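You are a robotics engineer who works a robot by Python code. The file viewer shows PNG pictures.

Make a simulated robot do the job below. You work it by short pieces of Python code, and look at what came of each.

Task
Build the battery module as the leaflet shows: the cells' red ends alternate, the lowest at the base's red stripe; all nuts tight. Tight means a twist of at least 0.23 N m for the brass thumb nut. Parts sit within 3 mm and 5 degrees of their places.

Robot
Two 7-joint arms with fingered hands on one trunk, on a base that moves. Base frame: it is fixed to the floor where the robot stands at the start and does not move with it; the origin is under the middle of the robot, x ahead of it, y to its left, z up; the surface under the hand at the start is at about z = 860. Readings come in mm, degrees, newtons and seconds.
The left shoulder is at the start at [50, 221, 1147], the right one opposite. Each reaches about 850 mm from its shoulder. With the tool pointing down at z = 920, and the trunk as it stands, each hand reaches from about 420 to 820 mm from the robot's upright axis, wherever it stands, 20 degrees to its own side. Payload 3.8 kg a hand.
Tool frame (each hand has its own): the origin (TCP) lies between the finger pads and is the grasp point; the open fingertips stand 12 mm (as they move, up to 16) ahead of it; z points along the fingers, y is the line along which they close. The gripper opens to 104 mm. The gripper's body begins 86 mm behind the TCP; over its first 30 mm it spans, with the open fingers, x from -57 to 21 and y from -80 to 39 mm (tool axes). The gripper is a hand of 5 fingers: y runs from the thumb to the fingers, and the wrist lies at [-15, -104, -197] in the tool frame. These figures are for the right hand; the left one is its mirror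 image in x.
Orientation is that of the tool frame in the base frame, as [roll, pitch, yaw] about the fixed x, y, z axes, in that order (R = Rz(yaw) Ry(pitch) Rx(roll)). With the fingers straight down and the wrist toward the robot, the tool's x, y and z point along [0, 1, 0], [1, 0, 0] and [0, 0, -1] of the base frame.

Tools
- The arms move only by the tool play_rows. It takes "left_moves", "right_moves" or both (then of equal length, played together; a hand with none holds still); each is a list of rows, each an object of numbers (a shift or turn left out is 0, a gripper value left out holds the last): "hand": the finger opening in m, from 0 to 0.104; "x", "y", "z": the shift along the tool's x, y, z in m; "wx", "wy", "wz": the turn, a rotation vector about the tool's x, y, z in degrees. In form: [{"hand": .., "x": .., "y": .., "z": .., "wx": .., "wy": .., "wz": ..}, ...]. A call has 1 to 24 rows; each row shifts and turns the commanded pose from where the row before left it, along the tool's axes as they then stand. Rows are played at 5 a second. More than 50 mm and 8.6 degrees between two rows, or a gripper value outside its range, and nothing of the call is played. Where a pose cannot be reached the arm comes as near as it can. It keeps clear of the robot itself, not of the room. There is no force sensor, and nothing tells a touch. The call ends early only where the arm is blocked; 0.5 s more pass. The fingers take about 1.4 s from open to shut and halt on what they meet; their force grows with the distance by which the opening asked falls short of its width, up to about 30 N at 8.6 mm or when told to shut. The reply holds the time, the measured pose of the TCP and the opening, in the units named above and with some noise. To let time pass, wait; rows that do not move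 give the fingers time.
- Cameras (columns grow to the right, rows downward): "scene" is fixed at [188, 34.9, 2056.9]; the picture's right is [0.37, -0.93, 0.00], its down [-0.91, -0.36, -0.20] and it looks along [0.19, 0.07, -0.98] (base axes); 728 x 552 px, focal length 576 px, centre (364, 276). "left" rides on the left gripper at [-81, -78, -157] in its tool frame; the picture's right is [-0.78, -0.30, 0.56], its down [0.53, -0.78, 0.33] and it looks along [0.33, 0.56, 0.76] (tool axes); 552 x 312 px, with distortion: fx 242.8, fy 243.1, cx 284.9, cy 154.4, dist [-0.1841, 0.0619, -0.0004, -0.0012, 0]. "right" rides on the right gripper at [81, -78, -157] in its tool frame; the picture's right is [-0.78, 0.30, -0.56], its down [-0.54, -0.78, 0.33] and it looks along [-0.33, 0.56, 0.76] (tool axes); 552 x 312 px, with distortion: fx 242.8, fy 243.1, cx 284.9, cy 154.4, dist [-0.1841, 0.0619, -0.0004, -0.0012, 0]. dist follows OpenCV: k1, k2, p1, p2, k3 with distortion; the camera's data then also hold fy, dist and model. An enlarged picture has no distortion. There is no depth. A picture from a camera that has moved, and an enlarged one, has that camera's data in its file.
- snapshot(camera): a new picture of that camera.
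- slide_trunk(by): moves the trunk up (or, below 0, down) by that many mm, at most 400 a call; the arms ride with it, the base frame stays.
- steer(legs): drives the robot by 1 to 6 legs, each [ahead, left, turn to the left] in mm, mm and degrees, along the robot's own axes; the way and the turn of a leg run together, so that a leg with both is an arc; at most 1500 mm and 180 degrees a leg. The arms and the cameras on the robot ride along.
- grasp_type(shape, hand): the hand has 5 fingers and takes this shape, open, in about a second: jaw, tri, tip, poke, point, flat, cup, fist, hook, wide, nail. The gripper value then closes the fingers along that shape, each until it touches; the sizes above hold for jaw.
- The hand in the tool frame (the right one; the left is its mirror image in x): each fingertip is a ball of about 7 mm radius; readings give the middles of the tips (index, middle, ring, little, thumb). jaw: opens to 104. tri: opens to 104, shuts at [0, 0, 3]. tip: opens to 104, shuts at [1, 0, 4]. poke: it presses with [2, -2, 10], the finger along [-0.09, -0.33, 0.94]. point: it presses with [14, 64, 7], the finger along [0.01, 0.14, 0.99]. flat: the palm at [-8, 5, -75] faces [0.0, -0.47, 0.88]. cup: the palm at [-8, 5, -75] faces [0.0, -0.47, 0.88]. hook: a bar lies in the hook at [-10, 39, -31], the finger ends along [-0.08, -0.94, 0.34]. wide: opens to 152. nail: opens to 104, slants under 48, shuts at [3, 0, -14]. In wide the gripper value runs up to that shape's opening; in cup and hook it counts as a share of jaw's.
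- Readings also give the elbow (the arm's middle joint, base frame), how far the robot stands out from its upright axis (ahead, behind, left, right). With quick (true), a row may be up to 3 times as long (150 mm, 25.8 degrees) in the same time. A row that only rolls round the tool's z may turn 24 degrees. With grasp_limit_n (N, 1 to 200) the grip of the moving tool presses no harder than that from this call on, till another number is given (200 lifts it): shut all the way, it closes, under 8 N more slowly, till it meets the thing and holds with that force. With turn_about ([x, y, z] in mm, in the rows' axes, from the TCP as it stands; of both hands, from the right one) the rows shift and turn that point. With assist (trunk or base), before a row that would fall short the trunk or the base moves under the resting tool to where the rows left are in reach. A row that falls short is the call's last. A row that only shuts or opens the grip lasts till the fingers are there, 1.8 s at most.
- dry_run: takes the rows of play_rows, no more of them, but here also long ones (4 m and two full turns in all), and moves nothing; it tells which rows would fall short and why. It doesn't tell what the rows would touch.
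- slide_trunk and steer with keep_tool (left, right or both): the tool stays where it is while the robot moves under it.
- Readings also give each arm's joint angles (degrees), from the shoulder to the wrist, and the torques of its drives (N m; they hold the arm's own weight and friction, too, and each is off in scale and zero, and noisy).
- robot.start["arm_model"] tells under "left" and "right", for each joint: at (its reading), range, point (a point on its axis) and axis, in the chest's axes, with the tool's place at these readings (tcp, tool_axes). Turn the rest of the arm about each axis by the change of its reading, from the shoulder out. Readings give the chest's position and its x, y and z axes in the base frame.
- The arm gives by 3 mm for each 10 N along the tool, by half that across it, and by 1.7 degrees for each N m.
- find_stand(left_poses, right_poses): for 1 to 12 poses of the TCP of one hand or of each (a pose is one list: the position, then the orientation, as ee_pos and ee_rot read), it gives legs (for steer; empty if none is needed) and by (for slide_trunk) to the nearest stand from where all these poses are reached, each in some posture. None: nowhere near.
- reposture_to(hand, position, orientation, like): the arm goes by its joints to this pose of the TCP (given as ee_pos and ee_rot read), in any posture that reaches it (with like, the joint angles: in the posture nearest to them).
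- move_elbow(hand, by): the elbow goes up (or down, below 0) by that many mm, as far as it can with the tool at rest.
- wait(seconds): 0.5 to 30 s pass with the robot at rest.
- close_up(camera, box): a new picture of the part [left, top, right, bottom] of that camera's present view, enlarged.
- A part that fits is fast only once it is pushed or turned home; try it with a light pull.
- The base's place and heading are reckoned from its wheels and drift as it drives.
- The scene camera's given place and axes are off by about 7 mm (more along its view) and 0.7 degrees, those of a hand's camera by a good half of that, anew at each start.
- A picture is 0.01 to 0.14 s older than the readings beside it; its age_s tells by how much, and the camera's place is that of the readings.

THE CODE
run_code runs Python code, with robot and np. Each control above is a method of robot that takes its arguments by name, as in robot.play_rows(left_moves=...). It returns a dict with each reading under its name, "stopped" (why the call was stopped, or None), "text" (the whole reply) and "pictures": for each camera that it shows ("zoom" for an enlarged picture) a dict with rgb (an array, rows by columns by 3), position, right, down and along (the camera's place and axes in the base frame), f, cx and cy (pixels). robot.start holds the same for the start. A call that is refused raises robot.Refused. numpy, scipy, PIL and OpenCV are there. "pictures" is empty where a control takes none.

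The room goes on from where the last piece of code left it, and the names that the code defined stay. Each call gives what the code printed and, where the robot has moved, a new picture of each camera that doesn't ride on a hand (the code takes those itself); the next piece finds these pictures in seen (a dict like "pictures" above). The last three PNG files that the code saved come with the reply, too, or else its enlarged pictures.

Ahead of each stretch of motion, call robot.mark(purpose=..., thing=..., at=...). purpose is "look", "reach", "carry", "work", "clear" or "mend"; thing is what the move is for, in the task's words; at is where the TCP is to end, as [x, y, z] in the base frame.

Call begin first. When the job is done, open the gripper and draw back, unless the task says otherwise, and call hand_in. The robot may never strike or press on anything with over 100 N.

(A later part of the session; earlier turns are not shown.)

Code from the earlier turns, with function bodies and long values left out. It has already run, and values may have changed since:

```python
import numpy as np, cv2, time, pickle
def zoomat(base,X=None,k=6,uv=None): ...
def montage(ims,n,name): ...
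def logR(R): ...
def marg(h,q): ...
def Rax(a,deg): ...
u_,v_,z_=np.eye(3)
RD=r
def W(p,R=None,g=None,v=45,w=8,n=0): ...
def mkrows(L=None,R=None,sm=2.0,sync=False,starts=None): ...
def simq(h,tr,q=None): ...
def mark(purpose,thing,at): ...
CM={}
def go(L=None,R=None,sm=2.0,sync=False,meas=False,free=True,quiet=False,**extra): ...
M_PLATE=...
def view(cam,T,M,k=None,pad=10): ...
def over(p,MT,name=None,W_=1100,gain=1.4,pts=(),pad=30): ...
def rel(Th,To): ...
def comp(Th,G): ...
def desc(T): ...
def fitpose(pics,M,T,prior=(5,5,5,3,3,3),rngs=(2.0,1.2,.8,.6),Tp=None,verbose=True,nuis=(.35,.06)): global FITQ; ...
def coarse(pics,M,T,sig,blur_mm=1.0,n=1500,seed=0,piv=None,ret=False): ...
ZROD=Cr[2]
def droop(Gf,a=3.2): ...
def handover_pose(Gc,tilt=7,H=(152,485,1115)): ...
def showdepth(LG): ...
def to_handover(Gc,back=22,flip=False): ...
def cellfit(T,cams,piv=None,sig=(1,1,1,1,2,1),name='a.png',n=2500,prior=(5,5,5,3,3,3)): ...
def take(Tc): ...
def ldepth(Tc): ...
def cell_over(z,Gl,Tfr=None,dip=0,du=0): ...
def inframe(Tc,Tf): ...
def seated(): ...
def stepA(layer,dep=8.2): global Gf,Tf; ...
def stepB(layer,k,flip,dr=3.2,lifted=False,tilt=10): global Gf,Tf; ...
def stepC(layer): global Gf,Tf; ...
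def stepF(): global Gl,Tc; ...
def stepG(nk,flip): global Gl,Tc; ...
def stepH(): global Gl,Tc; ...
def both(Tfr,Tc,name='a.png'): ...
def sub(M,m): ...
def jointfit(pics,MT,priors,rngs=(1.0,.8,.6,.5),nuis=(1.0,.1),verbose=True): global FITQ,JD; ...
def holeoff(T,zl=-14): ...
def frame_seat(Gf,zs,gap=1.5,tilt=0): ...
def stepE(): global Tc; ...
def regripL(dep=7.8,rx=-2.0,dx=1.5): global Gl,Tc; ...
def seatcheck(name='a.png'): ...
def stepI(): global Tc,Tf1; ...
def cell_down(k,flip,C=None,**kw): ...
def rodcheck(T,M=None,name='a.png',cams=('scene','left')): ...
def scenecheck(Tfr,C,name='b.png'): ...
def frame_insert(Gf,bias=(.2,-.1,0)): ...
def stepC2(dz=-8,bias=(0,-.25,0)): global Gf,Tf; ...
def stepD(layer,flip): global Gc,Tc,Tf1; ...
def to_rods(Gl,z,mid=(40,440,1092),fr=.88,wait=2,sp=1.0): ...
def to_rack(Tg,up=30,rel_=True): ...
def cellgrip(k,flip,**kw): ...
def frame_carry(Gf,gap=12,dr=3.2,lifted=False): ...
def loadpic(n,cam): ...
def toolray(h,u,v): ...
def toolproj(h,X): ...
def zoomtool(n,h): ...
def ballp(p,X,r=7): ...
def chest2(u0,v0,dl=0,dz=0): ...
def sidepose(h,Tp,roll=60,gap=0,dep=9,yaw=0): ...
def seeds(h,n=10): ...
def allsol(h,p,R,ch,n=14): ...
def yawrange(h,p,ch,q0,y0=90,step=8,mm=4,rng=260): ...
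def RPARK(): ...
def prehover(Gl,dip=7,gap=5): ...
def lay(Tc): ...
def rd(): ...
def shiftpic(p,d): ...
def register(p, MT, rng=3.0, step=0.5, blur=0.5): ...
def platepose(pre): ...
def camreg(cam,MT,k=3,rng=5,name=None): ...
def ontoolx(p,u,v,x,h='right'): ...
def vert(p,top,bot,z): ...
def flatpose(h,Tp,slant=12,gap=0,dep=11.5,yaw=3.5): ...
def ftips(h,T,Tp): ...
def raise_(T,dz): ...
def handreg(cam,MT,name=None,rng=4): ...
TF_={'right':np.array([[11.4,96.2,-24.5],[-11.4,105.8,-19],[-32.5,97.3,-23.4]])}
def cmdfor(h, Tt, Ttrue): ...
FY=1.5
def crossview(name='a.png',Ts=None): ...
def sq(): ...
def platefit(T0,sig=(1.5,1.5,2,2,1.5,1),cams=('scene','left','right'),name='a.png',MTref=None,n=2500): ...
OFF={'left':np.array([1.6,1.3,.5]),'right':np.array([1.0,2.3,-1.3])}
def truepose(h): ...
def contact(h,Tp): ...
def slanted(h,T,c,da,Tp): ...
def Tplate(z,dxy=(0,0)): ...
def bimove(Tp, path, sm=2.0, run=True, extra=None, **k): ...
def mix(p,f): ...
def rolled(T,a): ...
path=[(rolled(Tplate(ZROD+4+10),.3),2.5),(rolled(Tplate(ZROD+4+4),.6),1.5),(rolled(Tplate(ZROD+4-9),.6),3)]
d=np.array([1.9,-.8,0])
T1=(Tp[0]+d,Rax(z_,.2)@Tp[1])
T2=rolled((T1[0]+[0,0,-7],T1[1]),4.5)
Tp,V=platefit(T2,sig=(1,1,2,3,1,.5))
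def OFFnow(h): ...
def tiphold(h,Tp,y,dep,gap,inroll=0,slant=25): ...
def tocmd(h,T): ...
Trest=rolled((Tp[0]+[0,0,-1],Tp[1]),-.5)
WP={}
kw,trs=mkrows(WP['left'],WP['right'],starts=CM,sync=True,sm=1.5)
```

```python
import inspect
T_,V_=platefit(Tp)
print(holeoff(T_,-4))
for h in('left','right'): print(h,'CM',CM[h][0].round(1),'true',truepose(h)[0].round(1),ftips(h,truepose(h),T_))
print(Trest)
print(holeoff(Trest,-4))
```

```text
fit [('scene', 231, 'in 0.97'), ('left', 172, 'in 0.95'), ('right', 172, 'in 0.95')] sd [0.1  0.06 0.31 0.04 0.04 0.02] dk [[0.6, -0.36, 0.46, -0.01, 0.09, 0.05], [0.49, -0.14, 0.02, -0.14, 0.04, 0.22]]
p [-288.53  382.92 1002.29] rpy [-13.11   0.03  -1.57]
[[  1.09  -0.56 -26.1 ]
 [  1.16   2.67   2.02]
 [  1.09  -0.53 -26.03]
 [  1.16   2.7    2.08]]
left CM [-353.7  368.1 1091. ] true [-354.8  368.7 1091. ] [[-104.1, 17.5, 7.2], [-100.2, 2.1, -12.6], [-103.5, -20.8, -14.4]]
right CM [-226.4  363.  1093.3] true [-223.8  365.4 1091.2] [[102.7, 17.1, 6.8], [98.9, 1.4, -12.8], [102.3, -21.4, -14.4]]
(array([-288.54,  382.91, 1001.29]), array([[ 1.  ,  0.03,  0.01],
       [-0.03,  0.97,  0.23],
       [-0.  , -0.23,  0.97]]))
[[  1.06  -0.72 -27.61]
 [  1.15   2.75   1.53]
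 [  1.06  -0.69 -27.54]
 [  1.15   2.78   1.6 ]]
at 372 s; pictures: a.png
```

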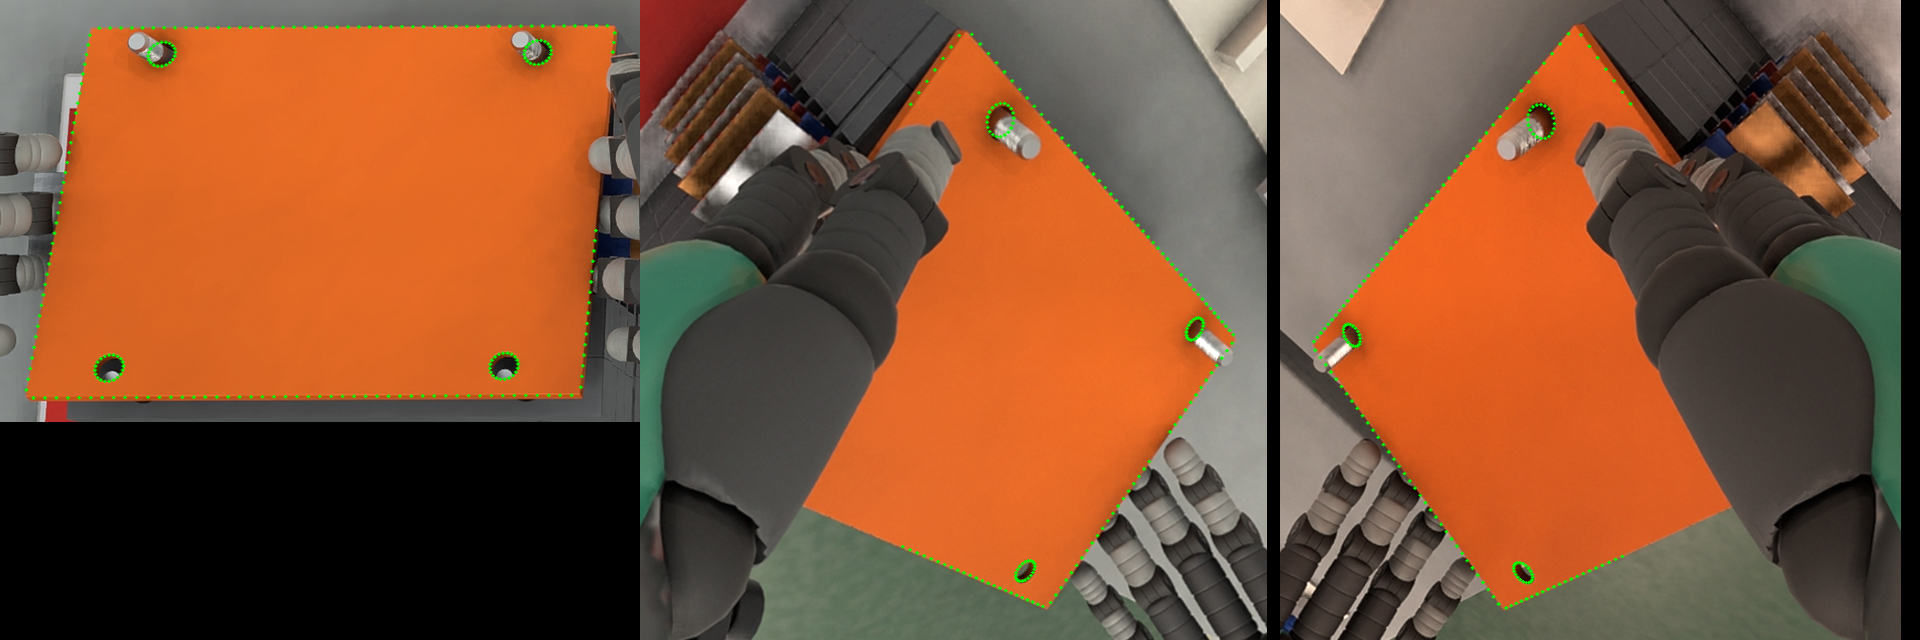

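```python
go(WP['left'],WP['right'],sync=True,sm=1.5,free=False)
T_,V_=platefit(Trest)
print(holeoff(T_,-4))
for h in('left','right'): print(h,'CM',CM[h][0].round(1),'true',truepose(h)[0].round(1),ftips(h,truepose(h),T_))
```

```text
left rows 10 t 374.9 at [-363.5  433.4 1088.7] err [ 1.08 -0.82 -0.06] [ 0.26  0.14 -0.17] m-c [ 1.1 -0.8 -0.1] g 96.1 q [35, 34, -17, 100, 90, -100, 128]
right rows 10 t 374.9 at [-212.4  427.8 1090.1] err [-0.13 -1.32 -0.39] [0.1  0.08 0.39] m-c [-0.1 -1.3 -0.4] g 95.8 q [55, 51, -51, 105, 105, -73, 134]
fit [('scene', 245, 'in 0.65'), ('left', 153, 'in 0.90'), ('right', 151, 'in 0.91')] sd [0.12 0.08 0.36 0.05 0.06 0.02] dk [[-0.72, 1.73, -1.09, 0.03, 0.04, -0.05], [0.41, 0.69, -1.25, -0.18, -0.07, 0.18]]
fit [('scene', 245, 'in 0.65'), ('left', 153, 'in 0.90'), ('right', 151, 'in 0.91')] sd [0.12 0.08 0.36 0.05 0.06 0.02] dk [[-0.72, 1.73, -1.09, 0.03, 0.03, -0.05], [0.41, 0.69, -1.25, -0.18, -0.07, 0.18]]
fit [('scene', 245, 'in 0.65'), ('left', 153, 'in 0.90'), ('right', 151, 'in 0.92')] sd [0.12 0.08 0.36 0.05 0.06 0.02] dk [[-0.72, 1.72, -1.09, 0.03, 0.04, -0.05], [0.41, 0.69, -1.24, -0.18, -0.07, 0.18]]
p [-289.58  382.47 1002.53] rpy [-12.41   0.    -1.41]
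[[ -0.11  -0.6  -25.1 ]
 [  0.28   2.29   1.54]
 [ -0.12  -0.96 -25.1 ]
 [  0.27   1.93   1.54]]
left CM [-364.6  434.2 1088.8] true [-361.9  434.7 1089.2] [[-110.1, 56.8, 6.2], [-106.6, 35.7, -7.3], [-110.5, 13.6, -1.5]]
right CM [-212.2  429.1 1090.5] true [-211.4  430.1 1088.8] [[113.0, 55.7, 5.3], [109.5, 34.5, -8.1], [113.4, 12.4, -2.3]]
at 375 s; pictures: scene, a.png
```

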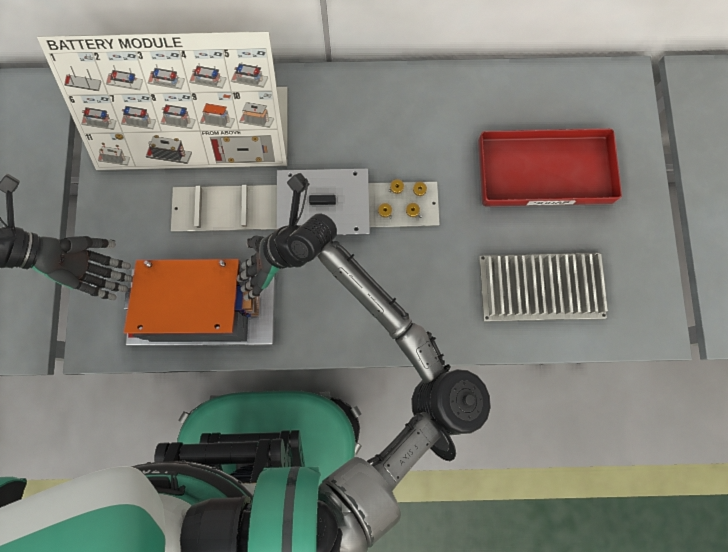

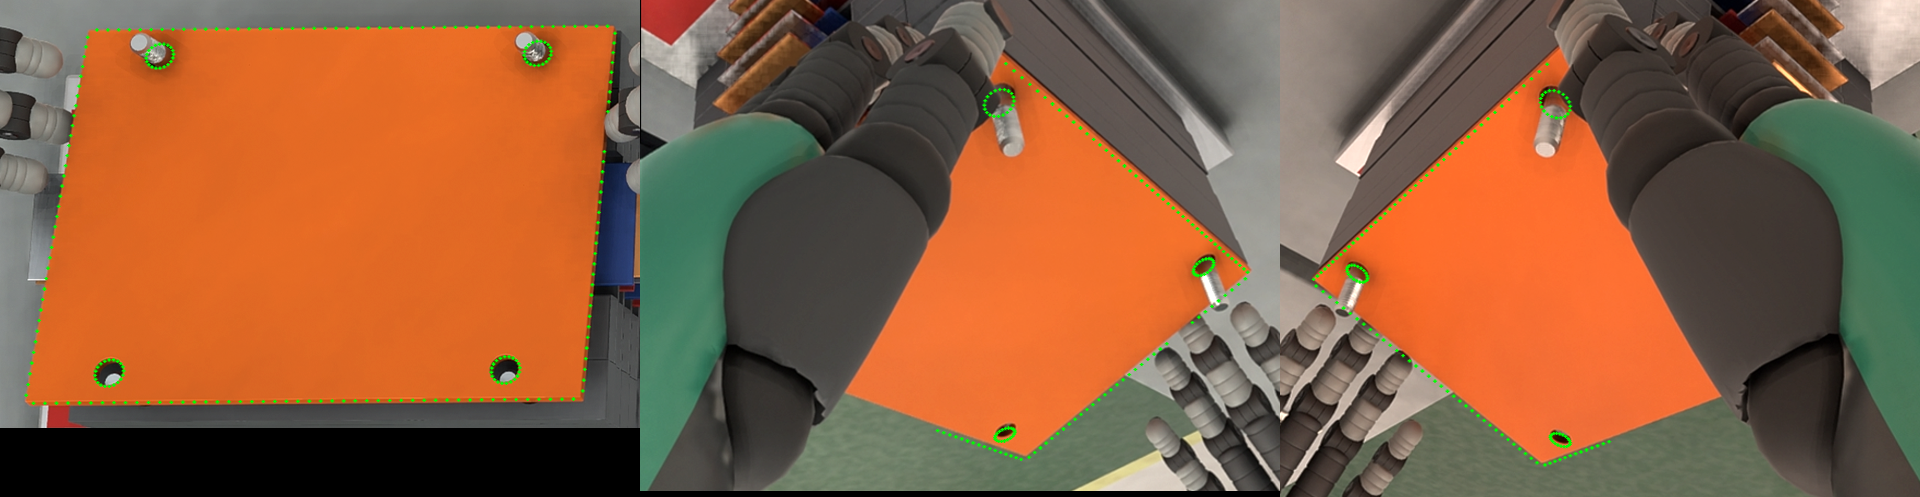

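```python
print(type(M_PLATE), len(M_PLATE) if hasattr(M_PLATE,'__len__') else '')
try:
    print([np.shape(x) for x in M_PLATE] if not isinstance(M_PLATE,dict) else {k:np.shape(v) for k,v in M_PLATE.items()})
except Exception as e: print(e)
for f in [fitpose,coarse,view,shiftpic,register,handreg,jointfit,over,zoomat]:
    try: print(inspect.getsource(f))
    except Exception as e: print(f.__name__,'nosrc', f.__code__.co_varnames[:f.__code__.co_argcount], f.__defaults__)
Ts=fitpose([V_[0]],M_PLATE,Trest,(5,5,2,2,2,2),nuis=(.8,.1)); print(desc(Ts)); print(holeoff(Ts,-4))
montage([over(v,[(M_PLATE,Ts)],W_=960) for v in V_[1:]],2,'a.png')
montage([over(v,[(M_PLATE,Ts)],W_=1400) for v in V_[:1]],1,'b.png')
```

```text
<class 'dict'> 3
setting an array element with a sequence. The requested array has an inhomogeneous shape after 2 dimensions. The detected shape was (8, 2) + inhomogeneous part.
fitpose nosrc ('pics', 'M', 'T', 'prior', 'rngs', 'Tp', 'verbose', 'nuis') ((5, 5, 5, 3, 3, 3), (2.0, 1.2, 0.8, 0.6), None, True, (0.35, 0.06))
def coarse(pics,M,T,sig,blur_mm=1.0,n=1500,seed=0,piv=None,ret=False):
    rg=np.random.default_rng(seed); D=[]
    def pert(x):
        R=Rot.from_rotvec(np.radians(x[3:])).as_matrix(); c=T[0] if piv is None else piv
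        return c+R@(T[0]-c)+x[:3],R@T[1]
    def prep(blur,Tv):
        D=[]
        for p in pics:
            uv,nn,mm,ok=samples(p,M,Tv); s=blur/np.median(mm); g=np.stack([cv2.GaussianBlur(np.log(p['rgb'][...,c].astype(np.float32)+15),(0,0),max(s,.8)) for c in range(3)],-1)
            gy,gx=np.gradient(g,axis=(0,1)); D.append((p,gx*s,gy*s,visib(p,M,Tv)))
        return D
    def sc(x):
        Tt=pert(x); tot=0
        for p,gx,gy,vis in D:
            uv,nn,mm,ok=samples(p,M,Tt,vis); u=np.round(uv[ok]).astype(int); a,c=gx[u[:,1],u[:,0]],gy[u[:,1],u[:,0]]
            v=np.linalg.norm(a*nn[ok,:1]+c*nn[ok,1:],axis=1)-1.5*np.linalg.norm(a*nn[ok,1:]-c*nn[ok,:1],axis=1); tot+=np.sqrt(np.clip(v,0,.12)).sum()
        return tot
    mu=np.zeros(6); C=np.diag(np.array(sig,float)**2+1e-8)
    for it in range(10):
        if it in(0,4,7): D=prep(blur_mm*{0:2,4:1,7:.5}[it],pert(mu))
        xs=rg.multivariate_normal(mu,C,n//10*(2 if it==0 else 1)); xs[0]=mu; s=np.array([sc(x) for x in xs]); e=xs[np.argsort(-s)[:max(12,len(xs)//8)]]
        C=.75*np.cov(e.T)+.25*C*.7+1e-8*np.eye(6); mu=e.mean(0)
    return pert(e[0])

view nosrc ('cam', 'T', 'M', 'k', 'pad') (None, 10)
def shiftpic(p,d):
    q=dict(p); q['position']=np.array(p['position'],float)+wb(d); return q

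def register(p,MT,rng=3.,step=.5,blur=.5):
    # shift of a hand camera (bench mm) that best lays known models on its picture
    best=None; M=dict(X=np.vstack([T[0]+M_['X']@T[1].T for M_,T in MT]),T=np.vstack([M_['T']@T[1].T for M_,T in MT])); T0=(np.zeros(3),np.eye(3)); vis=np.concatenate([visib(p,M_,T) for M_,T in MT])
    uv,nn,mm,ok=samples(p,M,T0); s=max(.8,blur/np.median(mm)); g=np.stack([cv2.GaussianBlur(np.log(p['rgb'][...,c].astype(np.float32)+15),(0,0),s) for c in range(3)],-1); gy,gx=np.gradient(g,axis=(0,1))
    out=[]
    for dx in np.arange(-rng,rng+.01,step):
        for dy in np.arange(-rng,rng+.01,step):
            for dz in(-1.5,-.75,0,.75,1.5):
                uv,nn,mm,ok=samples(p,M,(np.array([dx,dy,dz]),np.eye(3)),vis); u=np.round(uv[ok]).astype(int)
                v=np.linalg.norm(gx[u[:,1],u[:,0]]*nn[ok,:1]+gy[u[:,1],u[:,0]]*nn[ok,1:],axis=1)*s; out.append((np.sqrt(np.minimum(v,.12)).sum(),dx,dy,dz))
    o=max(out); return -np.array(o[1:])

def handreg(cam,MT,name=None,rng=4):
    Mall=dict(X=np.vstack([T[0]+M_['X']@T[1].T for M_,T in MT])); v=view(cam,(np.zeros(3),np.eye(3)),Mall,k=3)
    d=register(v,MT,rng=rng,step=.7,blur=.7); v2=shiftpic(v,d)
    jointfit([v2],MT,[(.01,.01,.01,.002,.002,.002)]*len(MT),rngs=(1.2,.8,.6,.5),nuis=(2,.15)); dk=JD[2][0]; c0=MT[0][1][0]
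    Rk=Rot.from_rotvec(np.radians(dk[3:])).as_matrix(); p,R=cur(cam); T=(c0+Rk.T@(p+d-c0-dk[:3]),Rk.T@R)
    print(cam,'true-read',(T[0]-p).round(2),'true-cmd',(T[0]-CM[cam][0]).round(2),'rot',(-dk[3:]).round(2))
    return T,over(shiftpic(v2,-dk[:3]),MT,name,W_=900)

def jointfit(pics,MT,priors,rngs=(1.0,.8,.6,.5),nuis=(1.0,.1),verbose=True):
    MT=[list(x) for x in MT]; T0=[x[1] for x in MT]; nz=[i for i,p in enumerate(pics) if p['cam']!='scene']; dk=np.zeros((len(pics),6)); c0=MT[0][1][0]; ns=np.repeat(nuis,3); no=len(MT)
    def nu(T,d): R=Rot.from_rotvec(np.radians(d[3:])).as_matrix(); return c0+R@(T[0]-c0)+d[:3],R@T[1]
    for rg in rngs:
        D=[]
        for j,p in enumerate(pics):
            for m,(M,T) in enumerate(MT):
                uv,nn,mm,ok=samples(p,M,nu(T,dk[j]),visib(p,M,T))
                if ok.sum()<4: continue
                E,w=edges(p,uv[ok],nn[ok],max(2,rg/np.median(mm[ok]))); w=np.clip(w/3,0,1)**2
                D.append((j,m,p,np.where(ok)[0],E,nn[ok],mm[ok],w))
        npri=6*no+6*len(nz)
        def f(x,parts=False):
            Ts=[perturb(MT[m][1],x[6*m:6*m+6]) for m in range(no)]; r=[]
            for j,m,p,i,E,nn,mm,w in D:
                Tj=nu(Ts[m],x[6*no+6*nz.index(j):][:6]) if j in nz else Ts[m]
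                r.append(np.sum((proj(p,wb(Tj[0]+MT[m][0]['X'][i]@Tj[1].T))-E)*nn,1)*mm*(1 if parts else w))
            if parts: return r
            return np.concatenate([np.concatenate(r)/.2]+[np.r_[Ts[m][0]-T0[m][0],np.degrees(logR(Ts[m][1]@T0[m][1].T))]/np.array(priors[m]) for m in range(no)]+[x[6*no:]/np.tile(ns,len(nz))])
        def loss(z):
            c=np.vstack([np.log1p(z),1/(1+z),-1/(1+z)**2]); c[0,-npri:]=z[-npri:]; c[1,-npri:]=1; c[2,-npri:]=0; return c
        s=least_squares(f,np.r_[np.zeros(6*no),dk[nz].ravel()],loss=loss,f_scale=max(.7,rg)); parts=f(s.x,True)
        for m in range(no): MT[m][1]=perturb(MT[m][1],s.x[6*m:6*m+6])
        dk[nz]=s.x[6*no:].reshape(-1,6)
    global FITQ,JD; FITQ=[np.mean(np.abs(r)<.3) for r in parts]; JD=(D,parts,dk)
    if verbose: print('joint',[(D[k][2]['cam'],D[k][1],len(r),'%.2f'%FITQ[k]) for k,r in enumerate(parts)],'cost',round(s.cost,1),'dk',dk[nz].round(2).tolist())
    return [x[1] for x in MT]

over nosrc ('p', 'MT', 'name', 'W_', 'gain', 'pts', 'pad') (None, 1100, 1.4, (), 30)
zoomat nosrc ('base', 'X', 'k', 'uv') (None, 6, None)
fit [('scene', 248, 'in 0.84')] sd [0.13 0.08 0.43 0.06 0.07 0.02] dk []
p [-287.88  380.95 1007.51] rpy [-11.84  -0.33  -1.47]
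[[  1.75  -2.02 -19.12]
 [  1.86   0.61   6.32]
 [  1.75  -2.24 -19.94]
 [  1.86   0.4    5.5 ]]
at 375 s; pictures: a.png, b.png
```

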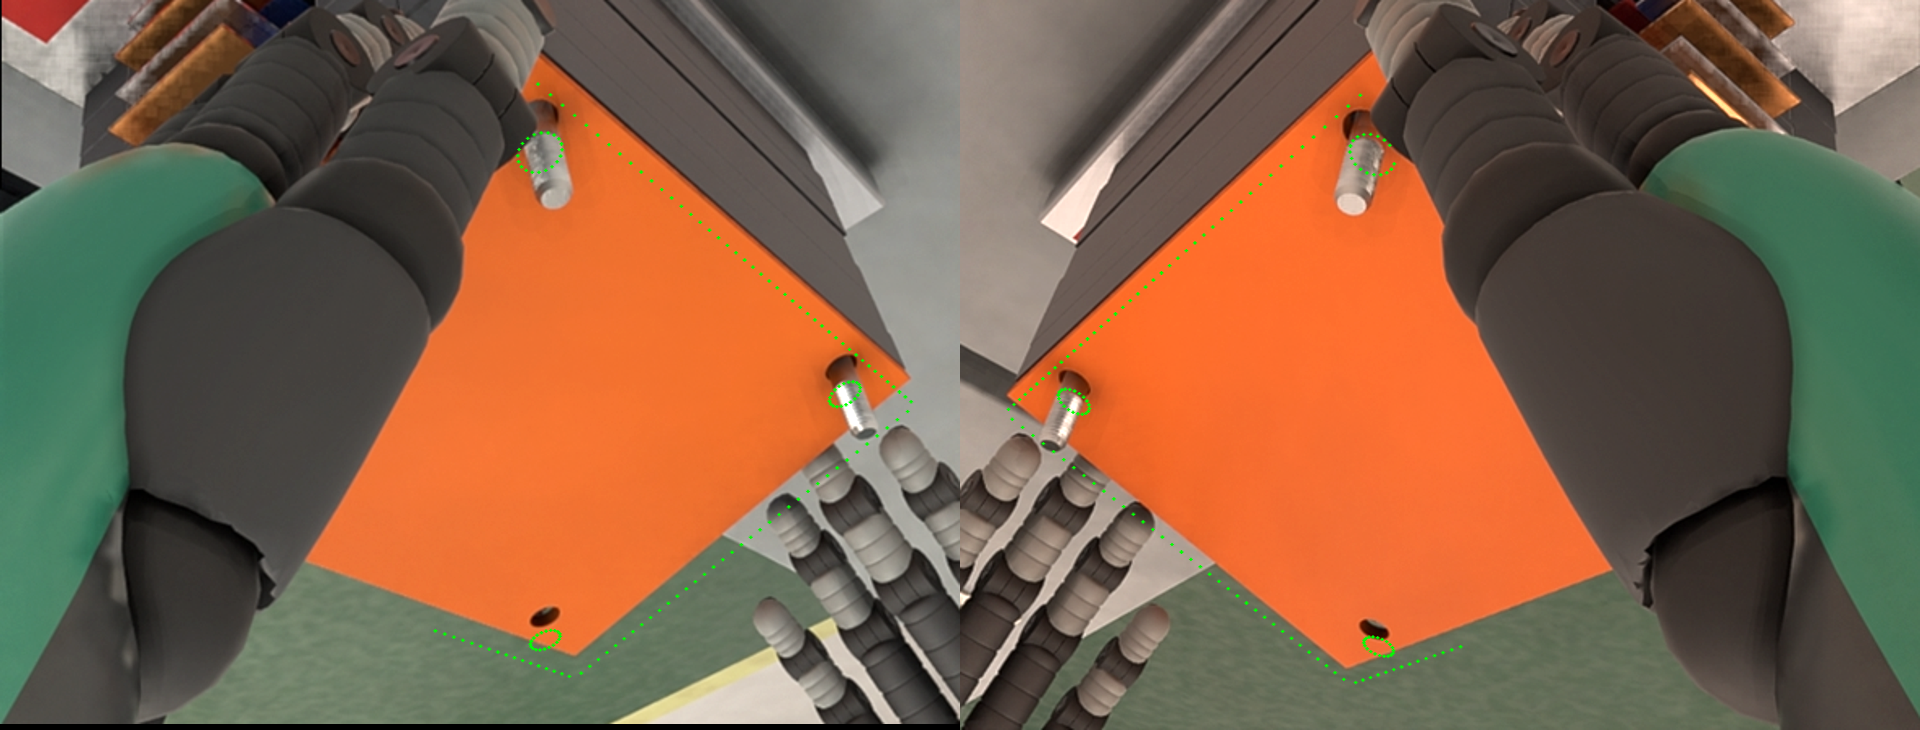

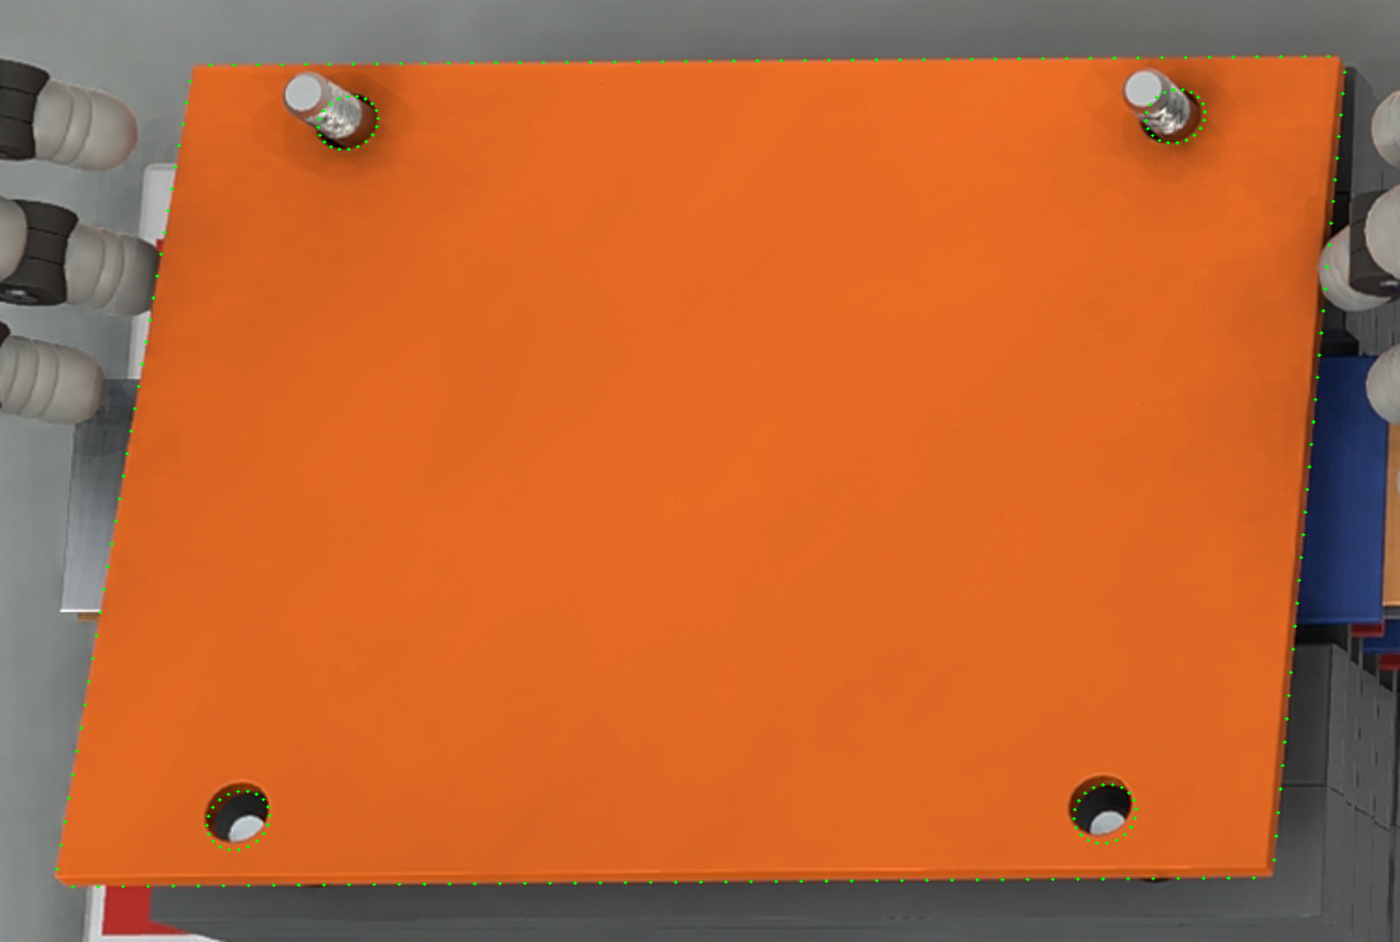

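```python
print(list(M_PLATE.keys()), M_PLATE['X'].shape, np.unique(M_PLATE['X'][:,2].round(1)))
for k,v in M_PLATE.items():
    if k not in('X','T'): print(k,v if len(str(v))<1500 else str(v)[:1500])
for dz in(0,-1.0):
    Ts=fitpose(V_,M_PLATE,(Trest[0]+[0,0,dz],Rax(Trest[1][:,0],-.3)@Trest[1]),(2,2,2,1,1,1),rngs=(1.2,.8,.6),nuis=(.8,.1)); print(desc(Ts)); print(holeoff(Ts,-4))
montage([over(v,[(M_PLATE,Ts)],W_=960) for v in V_[1:]],2,'a.png')
montage([over(v,[(M_PLATE,Ts)],W_=1400) for v in V_[:1]],1,'b.png')
```

```text
['X', 'T', 'parts'] (248, 3) [0.]
parts [(array([[-94.98,  73.  ,   0.  ],
       [-90.94,  73.  ,   0.  ],
       [-86.9 ,  73.  ,   0.  ],
       [-82.85,  73.  ,   0.  ],
       [-78.81,  73.  ,   0.  ],
       [-74.77,  73.  ,   0.  ],
       [-70.73,  73.  ,   0.  ],
       [-66.69,  73.  ,   0.  ],
       [-62.65,  73.  ,   0.  ],
       [-58.6 ,  73.  ,   0.  ],
       [-54.56,  73.  ,   0.  ],
       [-50.52,  73.  ,   0.  ],
       [-46.48,  73.  ,   0.  ],
       [-42.44,  73.  ,   0.  ],
       [-38.4 ,  73.  ,   0.  ],
       [-34.35,  73.  ,   0.  ],
       [-30.31,  73.  ,   0.  ],
       [-26.27,  73.  ,   0.  ],
       [-22.23,  73.  ,   0.  ],
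       [-18.19,  73.  ,   0.  ],
       [-14.15,  73.  ,   0.  ],
       [-10.1 ,  73.  ,   0.  ],
       [ -6.06,  73.  ,   0.  ],
       [ -2.02,  73.  ,   0.  ],
       [  2.02,  73.  ,   0.  ],
       [  6.06,  73.  ,   0.  ],
       [ 10.1 ,  73.  ,   0.  ],
       [ 14.15,  73.  ,   0.  ],
       [ 18.19,  73.  ,   0.  ],
       [ 22.23,  73.  ,   0.  ],
       [ 26.27,  73.  ,   0.  ],
       [ 30.31,  73.  ,   0.  ],
       [ 34.35,  73.  ,   0.  ],
       [ 38.4 ,  73.  ,   0.  ],
       [ 42.44,  73.  ,   0.  ],
       [ 46.48,  73.  ,   0.  ],
       [ 50.52,  73.  ,   0.  ],
       [ 54.56,  73.  ,   0.  ],
       [ 58.6 ,  73.  ,   0.  ],
       [ 62.65,  73.  ,   0.  ],
       [ 66.69,  73.  ,   0.  ],
       [ 70.73,  73.  ,   0.  ],
       [ 74.77,  73.  ,   0.  ],
       [ 78.81,  73.  ,   0.  ],
       [ 82.85,  73.  ,   0.  ],
       [ 86.9
fit [('scene', 245, 'in 0.82'), ('left', 153, 'in 0.90'), ('right', 152, 'in 0.91')] sd [0.12 0.06 0.33 0.05 0.06 0.02] dk [[-0.49, 1.42, -0.66, 0.09, 0.03, -0.09], [0.46, 0.37, -0.99, -0.13, -0.03, 0.13]]
p [-289.69  382.7  1002.09] rpy [-12.58   0.02  -1.38]
[[ -0.26  -0.37 -25.75]
 [  0.21   2.59   1.26]
 [ -0.27  -0.81 -25.7 ]
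 [  0.19   2.16   1.31]]
fit [('scene', 245, 'in 0.83'), ('left', 153, 'in 0.91'), ('right', 152, 'in 0.91')] sd [0.13 0.06 0.33 0.05 0.06 0.02] dk [[-0.45, 1.41, -0.6, 0.1, 0.01, -0.1], [0.61, 0.35, -0.95, -0.13, -0.0, 0.09]]
p [-289.7   382.72 1001.98] rpy [-12.58   0.05  -1.38]
[[ -0.28  -0.36 -25.9 ]
 [  0.2    2.61   1.1 ]
 [ -0.29  -0.79 -25.77]
 [  0.19   2.17   1.23]]
at 375 s; pictures: a.png, b.png
```

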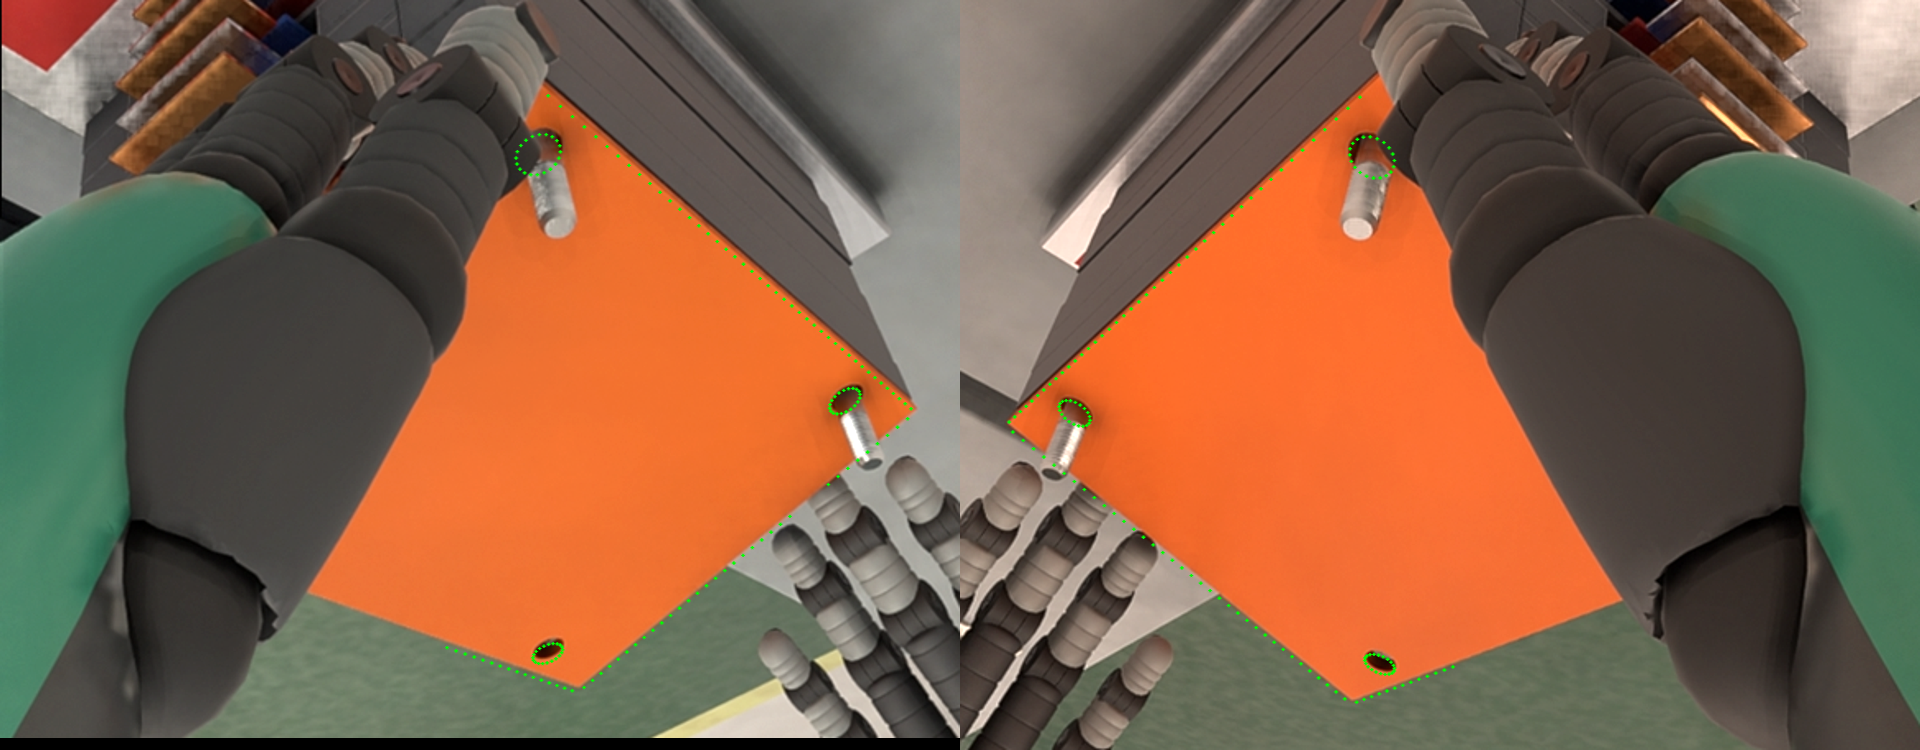

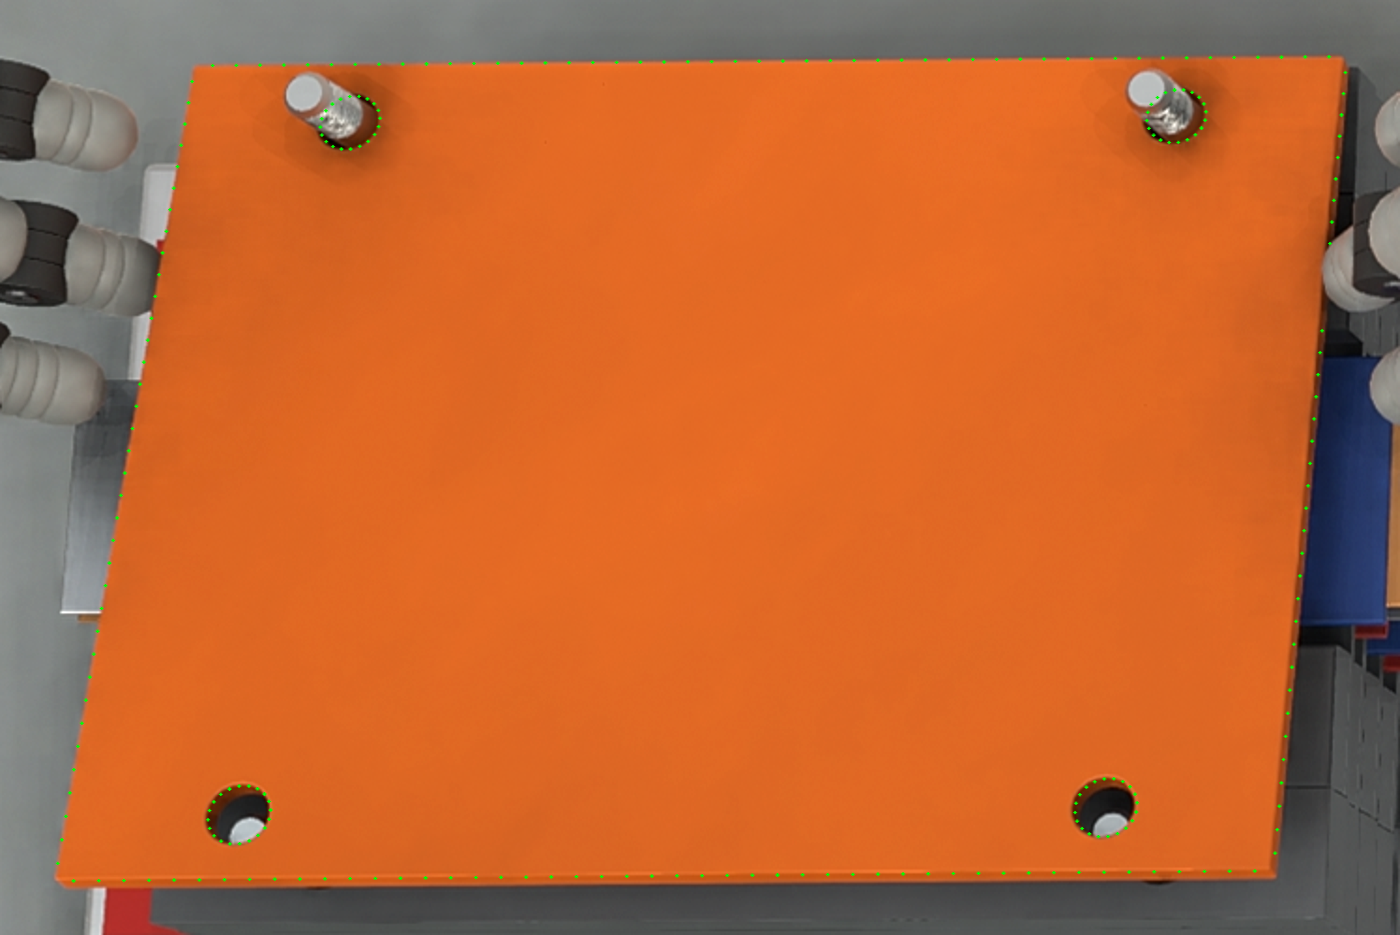

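```python
Tp=Ts
ex=Tp[1][:,0]
for h in('left','right'): print(h,ftips(h,truepose(h),Tp))
t0={h:np.array(RD[h+'_fingertips']) for h in CM}; q0={h:np.array(RD[h+'_joint torques']) for h in CM}
mark('mend','orange plate',CM['right'][0]-ex*9)
go([W(CM['left'][0]+ex*7.0,n=3)],[W(CM['right'][0]-ex*9.0,n=3)],sync=True,sm=1.0,free=False)
sq()
def pfit(T0,name='a.png',pri=(2,2,2,1,1,1),rngs=(1.5,1.0,.8,.6)):
    V=[view(c,T0,M_PLATE) for c in('scene','left','right')]; V=[v if v['cam']=='scene' else shiftpic(v,OFF[v['cam']]) for v in V]
    T=fitpose(V,M_PLATE,T0,pri,rngs=rngs,nuis=(.8,.1)); print(desc(T)); print(holeoff(T,-4))
    montage([over(v,[(M_PLATE,T)],W_=640) for v in V],3,name)
    for h in('left','right'): print(h,ftips(h,truepose(h),T))
    return T,V
Tp,V_=pfit(Tp)
```

```text
left [[-109.9, 56.5, 6.8], [-106.4, 35.4, -6.8], [-110.4, 13.3, -1.1]]
right [[113.2, 55.2, 6.1], [109.6, 34.1, -7.4], [113.6, 12.0, -1.7]]
left rows 4 t 376.4 at [-357.1  432.6 1088.8] err [ 0.47 -1.46  0.02] [ 0.29  0.36 -0.14] m-c [ 0.5 -1.5  0. ] g 96.1 q [36, 34, -18, 101, 89, -100, 128]
right rows 4 t 376.4 at [-219.1  428.7 1089.8] err [ 2.14 -0.59 -0.72] [ 0.12 -0.39  0.5 ] m-c [ 2.1 -0.6 -0.7] g 95.8 q [55, 50, -51, 105, 104, -73, 135]
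left give [0. 3. 0.] dtau [ 1.18 -1.08 -0.7  -0.56  0.23  0.2  -0.02]
right give [0.  5.4 0. ] dtau [ 0.46 -2.01 -0.42  0.18  0.23  0.27 -0.01]
fit [('scene', 237, 'in 0.97'), ('left', 137, 'in 0.93'), ('right', 139, 'in 0.94')] sd [0.1  0.06 0.31 0.04 0.05 0.02] dk [[0.21, 0.68, 0.49, 0.03, 0.06, -0.04], [1.03, 0.77, -0.01, -0.13, 0.03, 0.26]]
p [-290.35  382.91 1001.04] rpy [-12.46  -0.2   -1.41]
[[ -0.82  -0.18 -26.41]
 [ -0.53   2.73   0.36]
 [ -0.82  -0.53 -26.9 ]
 [ -0.54   2.39  -0.13]]
left [[-103.3, 55.3, 8.1], [-99.9, 34.2, -5.5], [-103.7, 12.1, 0.2]]
right [[107.8, 55.9, 6.6], [104.3, 34.8, -6.9], [108.3, 12.7, -1.1]]
at 376 s; pictures: scene, a.png
```

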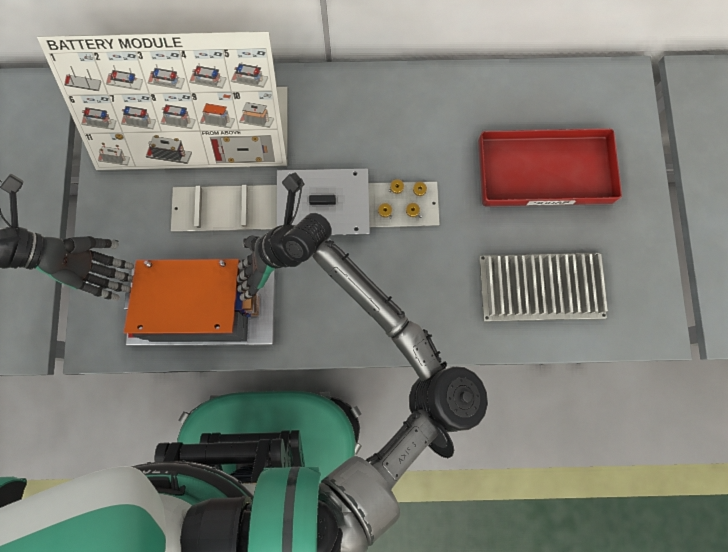

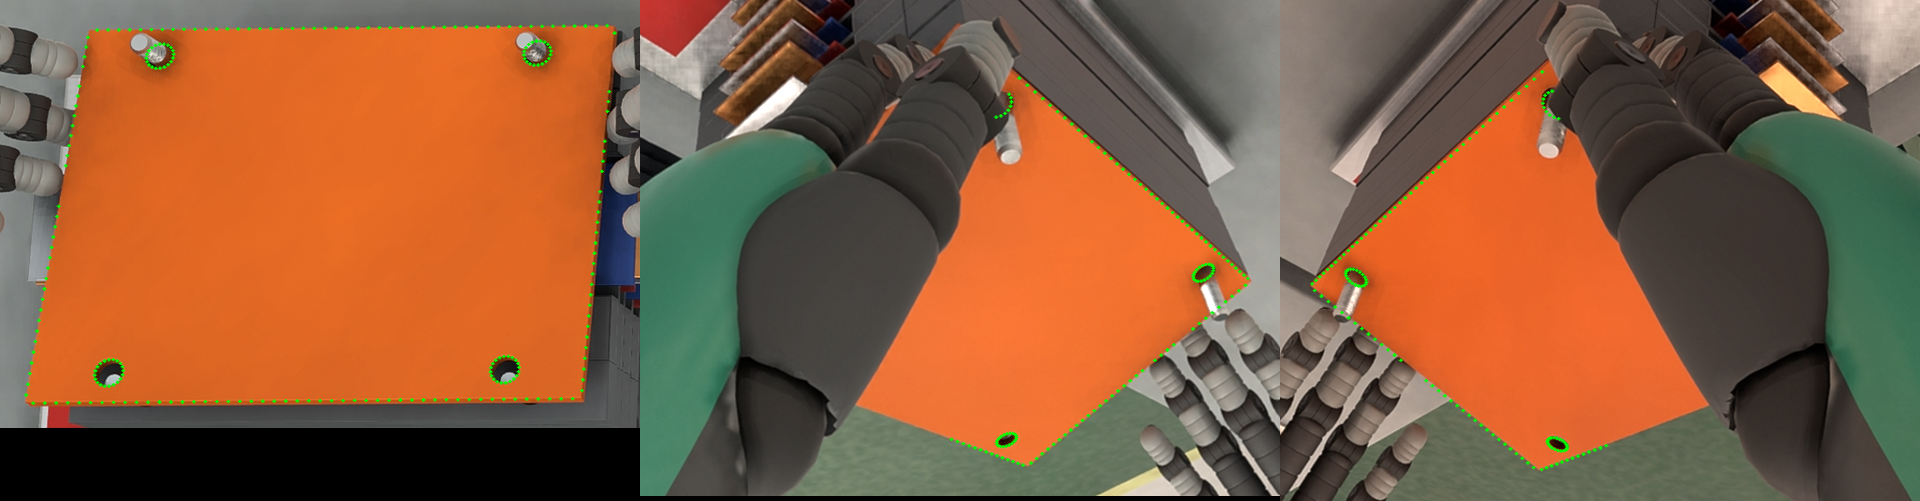

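```python
def tiltplate(zfar,znear,du=0,dv=0):
    a=np.degrees(np.arcsin((zfar-znear)/124)); p,R=Tplate(0); R2=Rax(R[:,0],a)@R
    c=np.array([p[0],p[1],ZROD+(zfar+znear)/2])+R[:,0]*du+R[:,1]*dv
    return c+R2[:,2]*4,R2
T1=tiltplate(-18,0,0,.6); T2=tiltplate(-9,0,0,-.1); print(holeoff(T1,-4),holeoff(T2,-4))
G={h:rel(Tp,CM[h]) for h in CM}
add={'left':1.4,'right':-0.2}
WP={h:[W(comp(T,G[h])[0]+T[1][:,0]*add[h],comp(T,G[h])[1],n=n) for T,n in((T1,3),(T2,3))] for h in CM}
kw,trs=mkrows(WP['left'],WP['right'],sm=1.0,starts=CM,sync=True)
for h in trs:
    Q,E=simq(h,trs[h][1]); print(h,len(Q),Q[-1].round(0),min(marg(h,q) for q in Q).round(0),E.max().round(1))
mark('mend','orange plate',WP['right'][-1]['p'])
go(WP['left'],WP['right'],sync=True,sm=1.0,free=False)
sq()
Tp,V_=platefit(T2,sig=(1.5,1.5,3,4,1.5,1)); print(holeoff(Tp,-4))
for h in('left','right'): print(h,ftips(h,truepose(h),Tp))
```

```text
[[ -0.    -0.06 -18.  ]
 [  0.03   1.26   0.  ]
 [ -0.    -0.06 -18.  ]
 [  0.03   1.26   0.  ]] [[-0.01 -0.26 -9.  ]
 [ 0.    0.06  0.  ]
 [-0.01 -0.26 -9.  ]
 [ 0.    0.06  0.  ]]
left 7 [ 31.  36. -14. 109.  88. -96. 126.] 15.0 0.0
right 7 [ 53.  55. -50. 114. 100. -67. 136.] 30.0 0.0
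left rows 7 t 378.2 at [-355.   417.8 1102.8] err [ 0.44 -1.36 -1.33] [0.04 0.4  0.02] m-c [ 0.4 -1.4 -1.3] g 96.1 q [32, 36, -15, 109, 87, -96, 127]
right rows 7 t 378.2 at [-219.9  413.7 1104.3] err [ 0.79 -0.23 -0.86] [-0.16 -0.19  0.04] m-c [ 0.8 -0.2 -0.9] g 95.8 q [53, 54, -50, 114, 100, -68, 135]
left give [0.6 3.3 0. ] dtau [ 0.3  -0.97 -0.61 -0.16  0.32  0.36 -0.04]
right give [0.  7.8 0. ] dtau [-0.49 -0.88  0.06 -0.35  0.08  0.52 -0.14]
fit [('scene', 224, 'in 0.93'), ('left', 136, 'in 0.86'), ('right', 125, 'in 0.72')] sd [0.09 0.05 0.26 0.07 0.07 0.02] dk [[1.54, -0.15, -0.23, 0.1, 0.0, 0.11], [1.03, 0.5, 0.68, -0.18, 0.03, 0.13]]
fit [('scene', 224, 'in 0.94'), ('left', 136, 'in 0.81'), ('right', 124, 'in 0.73')] sd [0.09 0.06 0.27 0.07 0.08 0.02] dk [[-0.9, 2.04, 1.52, 0.03, 0.05, -0.05], [1.04, 0.52, 0.56, -0.14, 0.01, 0.14]]
fit [('scene', 224, 'in 0.94'), ('left', 136, 'in 0.81'), ('right', 124, 'in 0.73')] sd [0.09 0.06 0.27 0.07 0.08 0.02] dk [[-0.9, 2.04, 1.51, 0.03, 0.05, -0.05], [1.04, 0.52, 0.56, -0.14, 0.01, 0.14]]
p [-289.77  381.    998.91] rpy [ 6.41  3.55 -1.51]
[[ -0.09   0.18 -12.89]
 [ -0.82   0.97 -26.71]
 [  0.17   0.05  -4.22]
 [ -0.56   0.85 -18.04]]
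left [[-102.5, 56.1, 1.0], [-98.3, 32.9, -8.1], [-102.6, 12.2, 1.4]]
right [[105.1, 57.5, 13.0], [102.1, 34.2, 3.6], [105.5, 13.6, 13.6]]
at 378 s; pictures: scene, a.png
```

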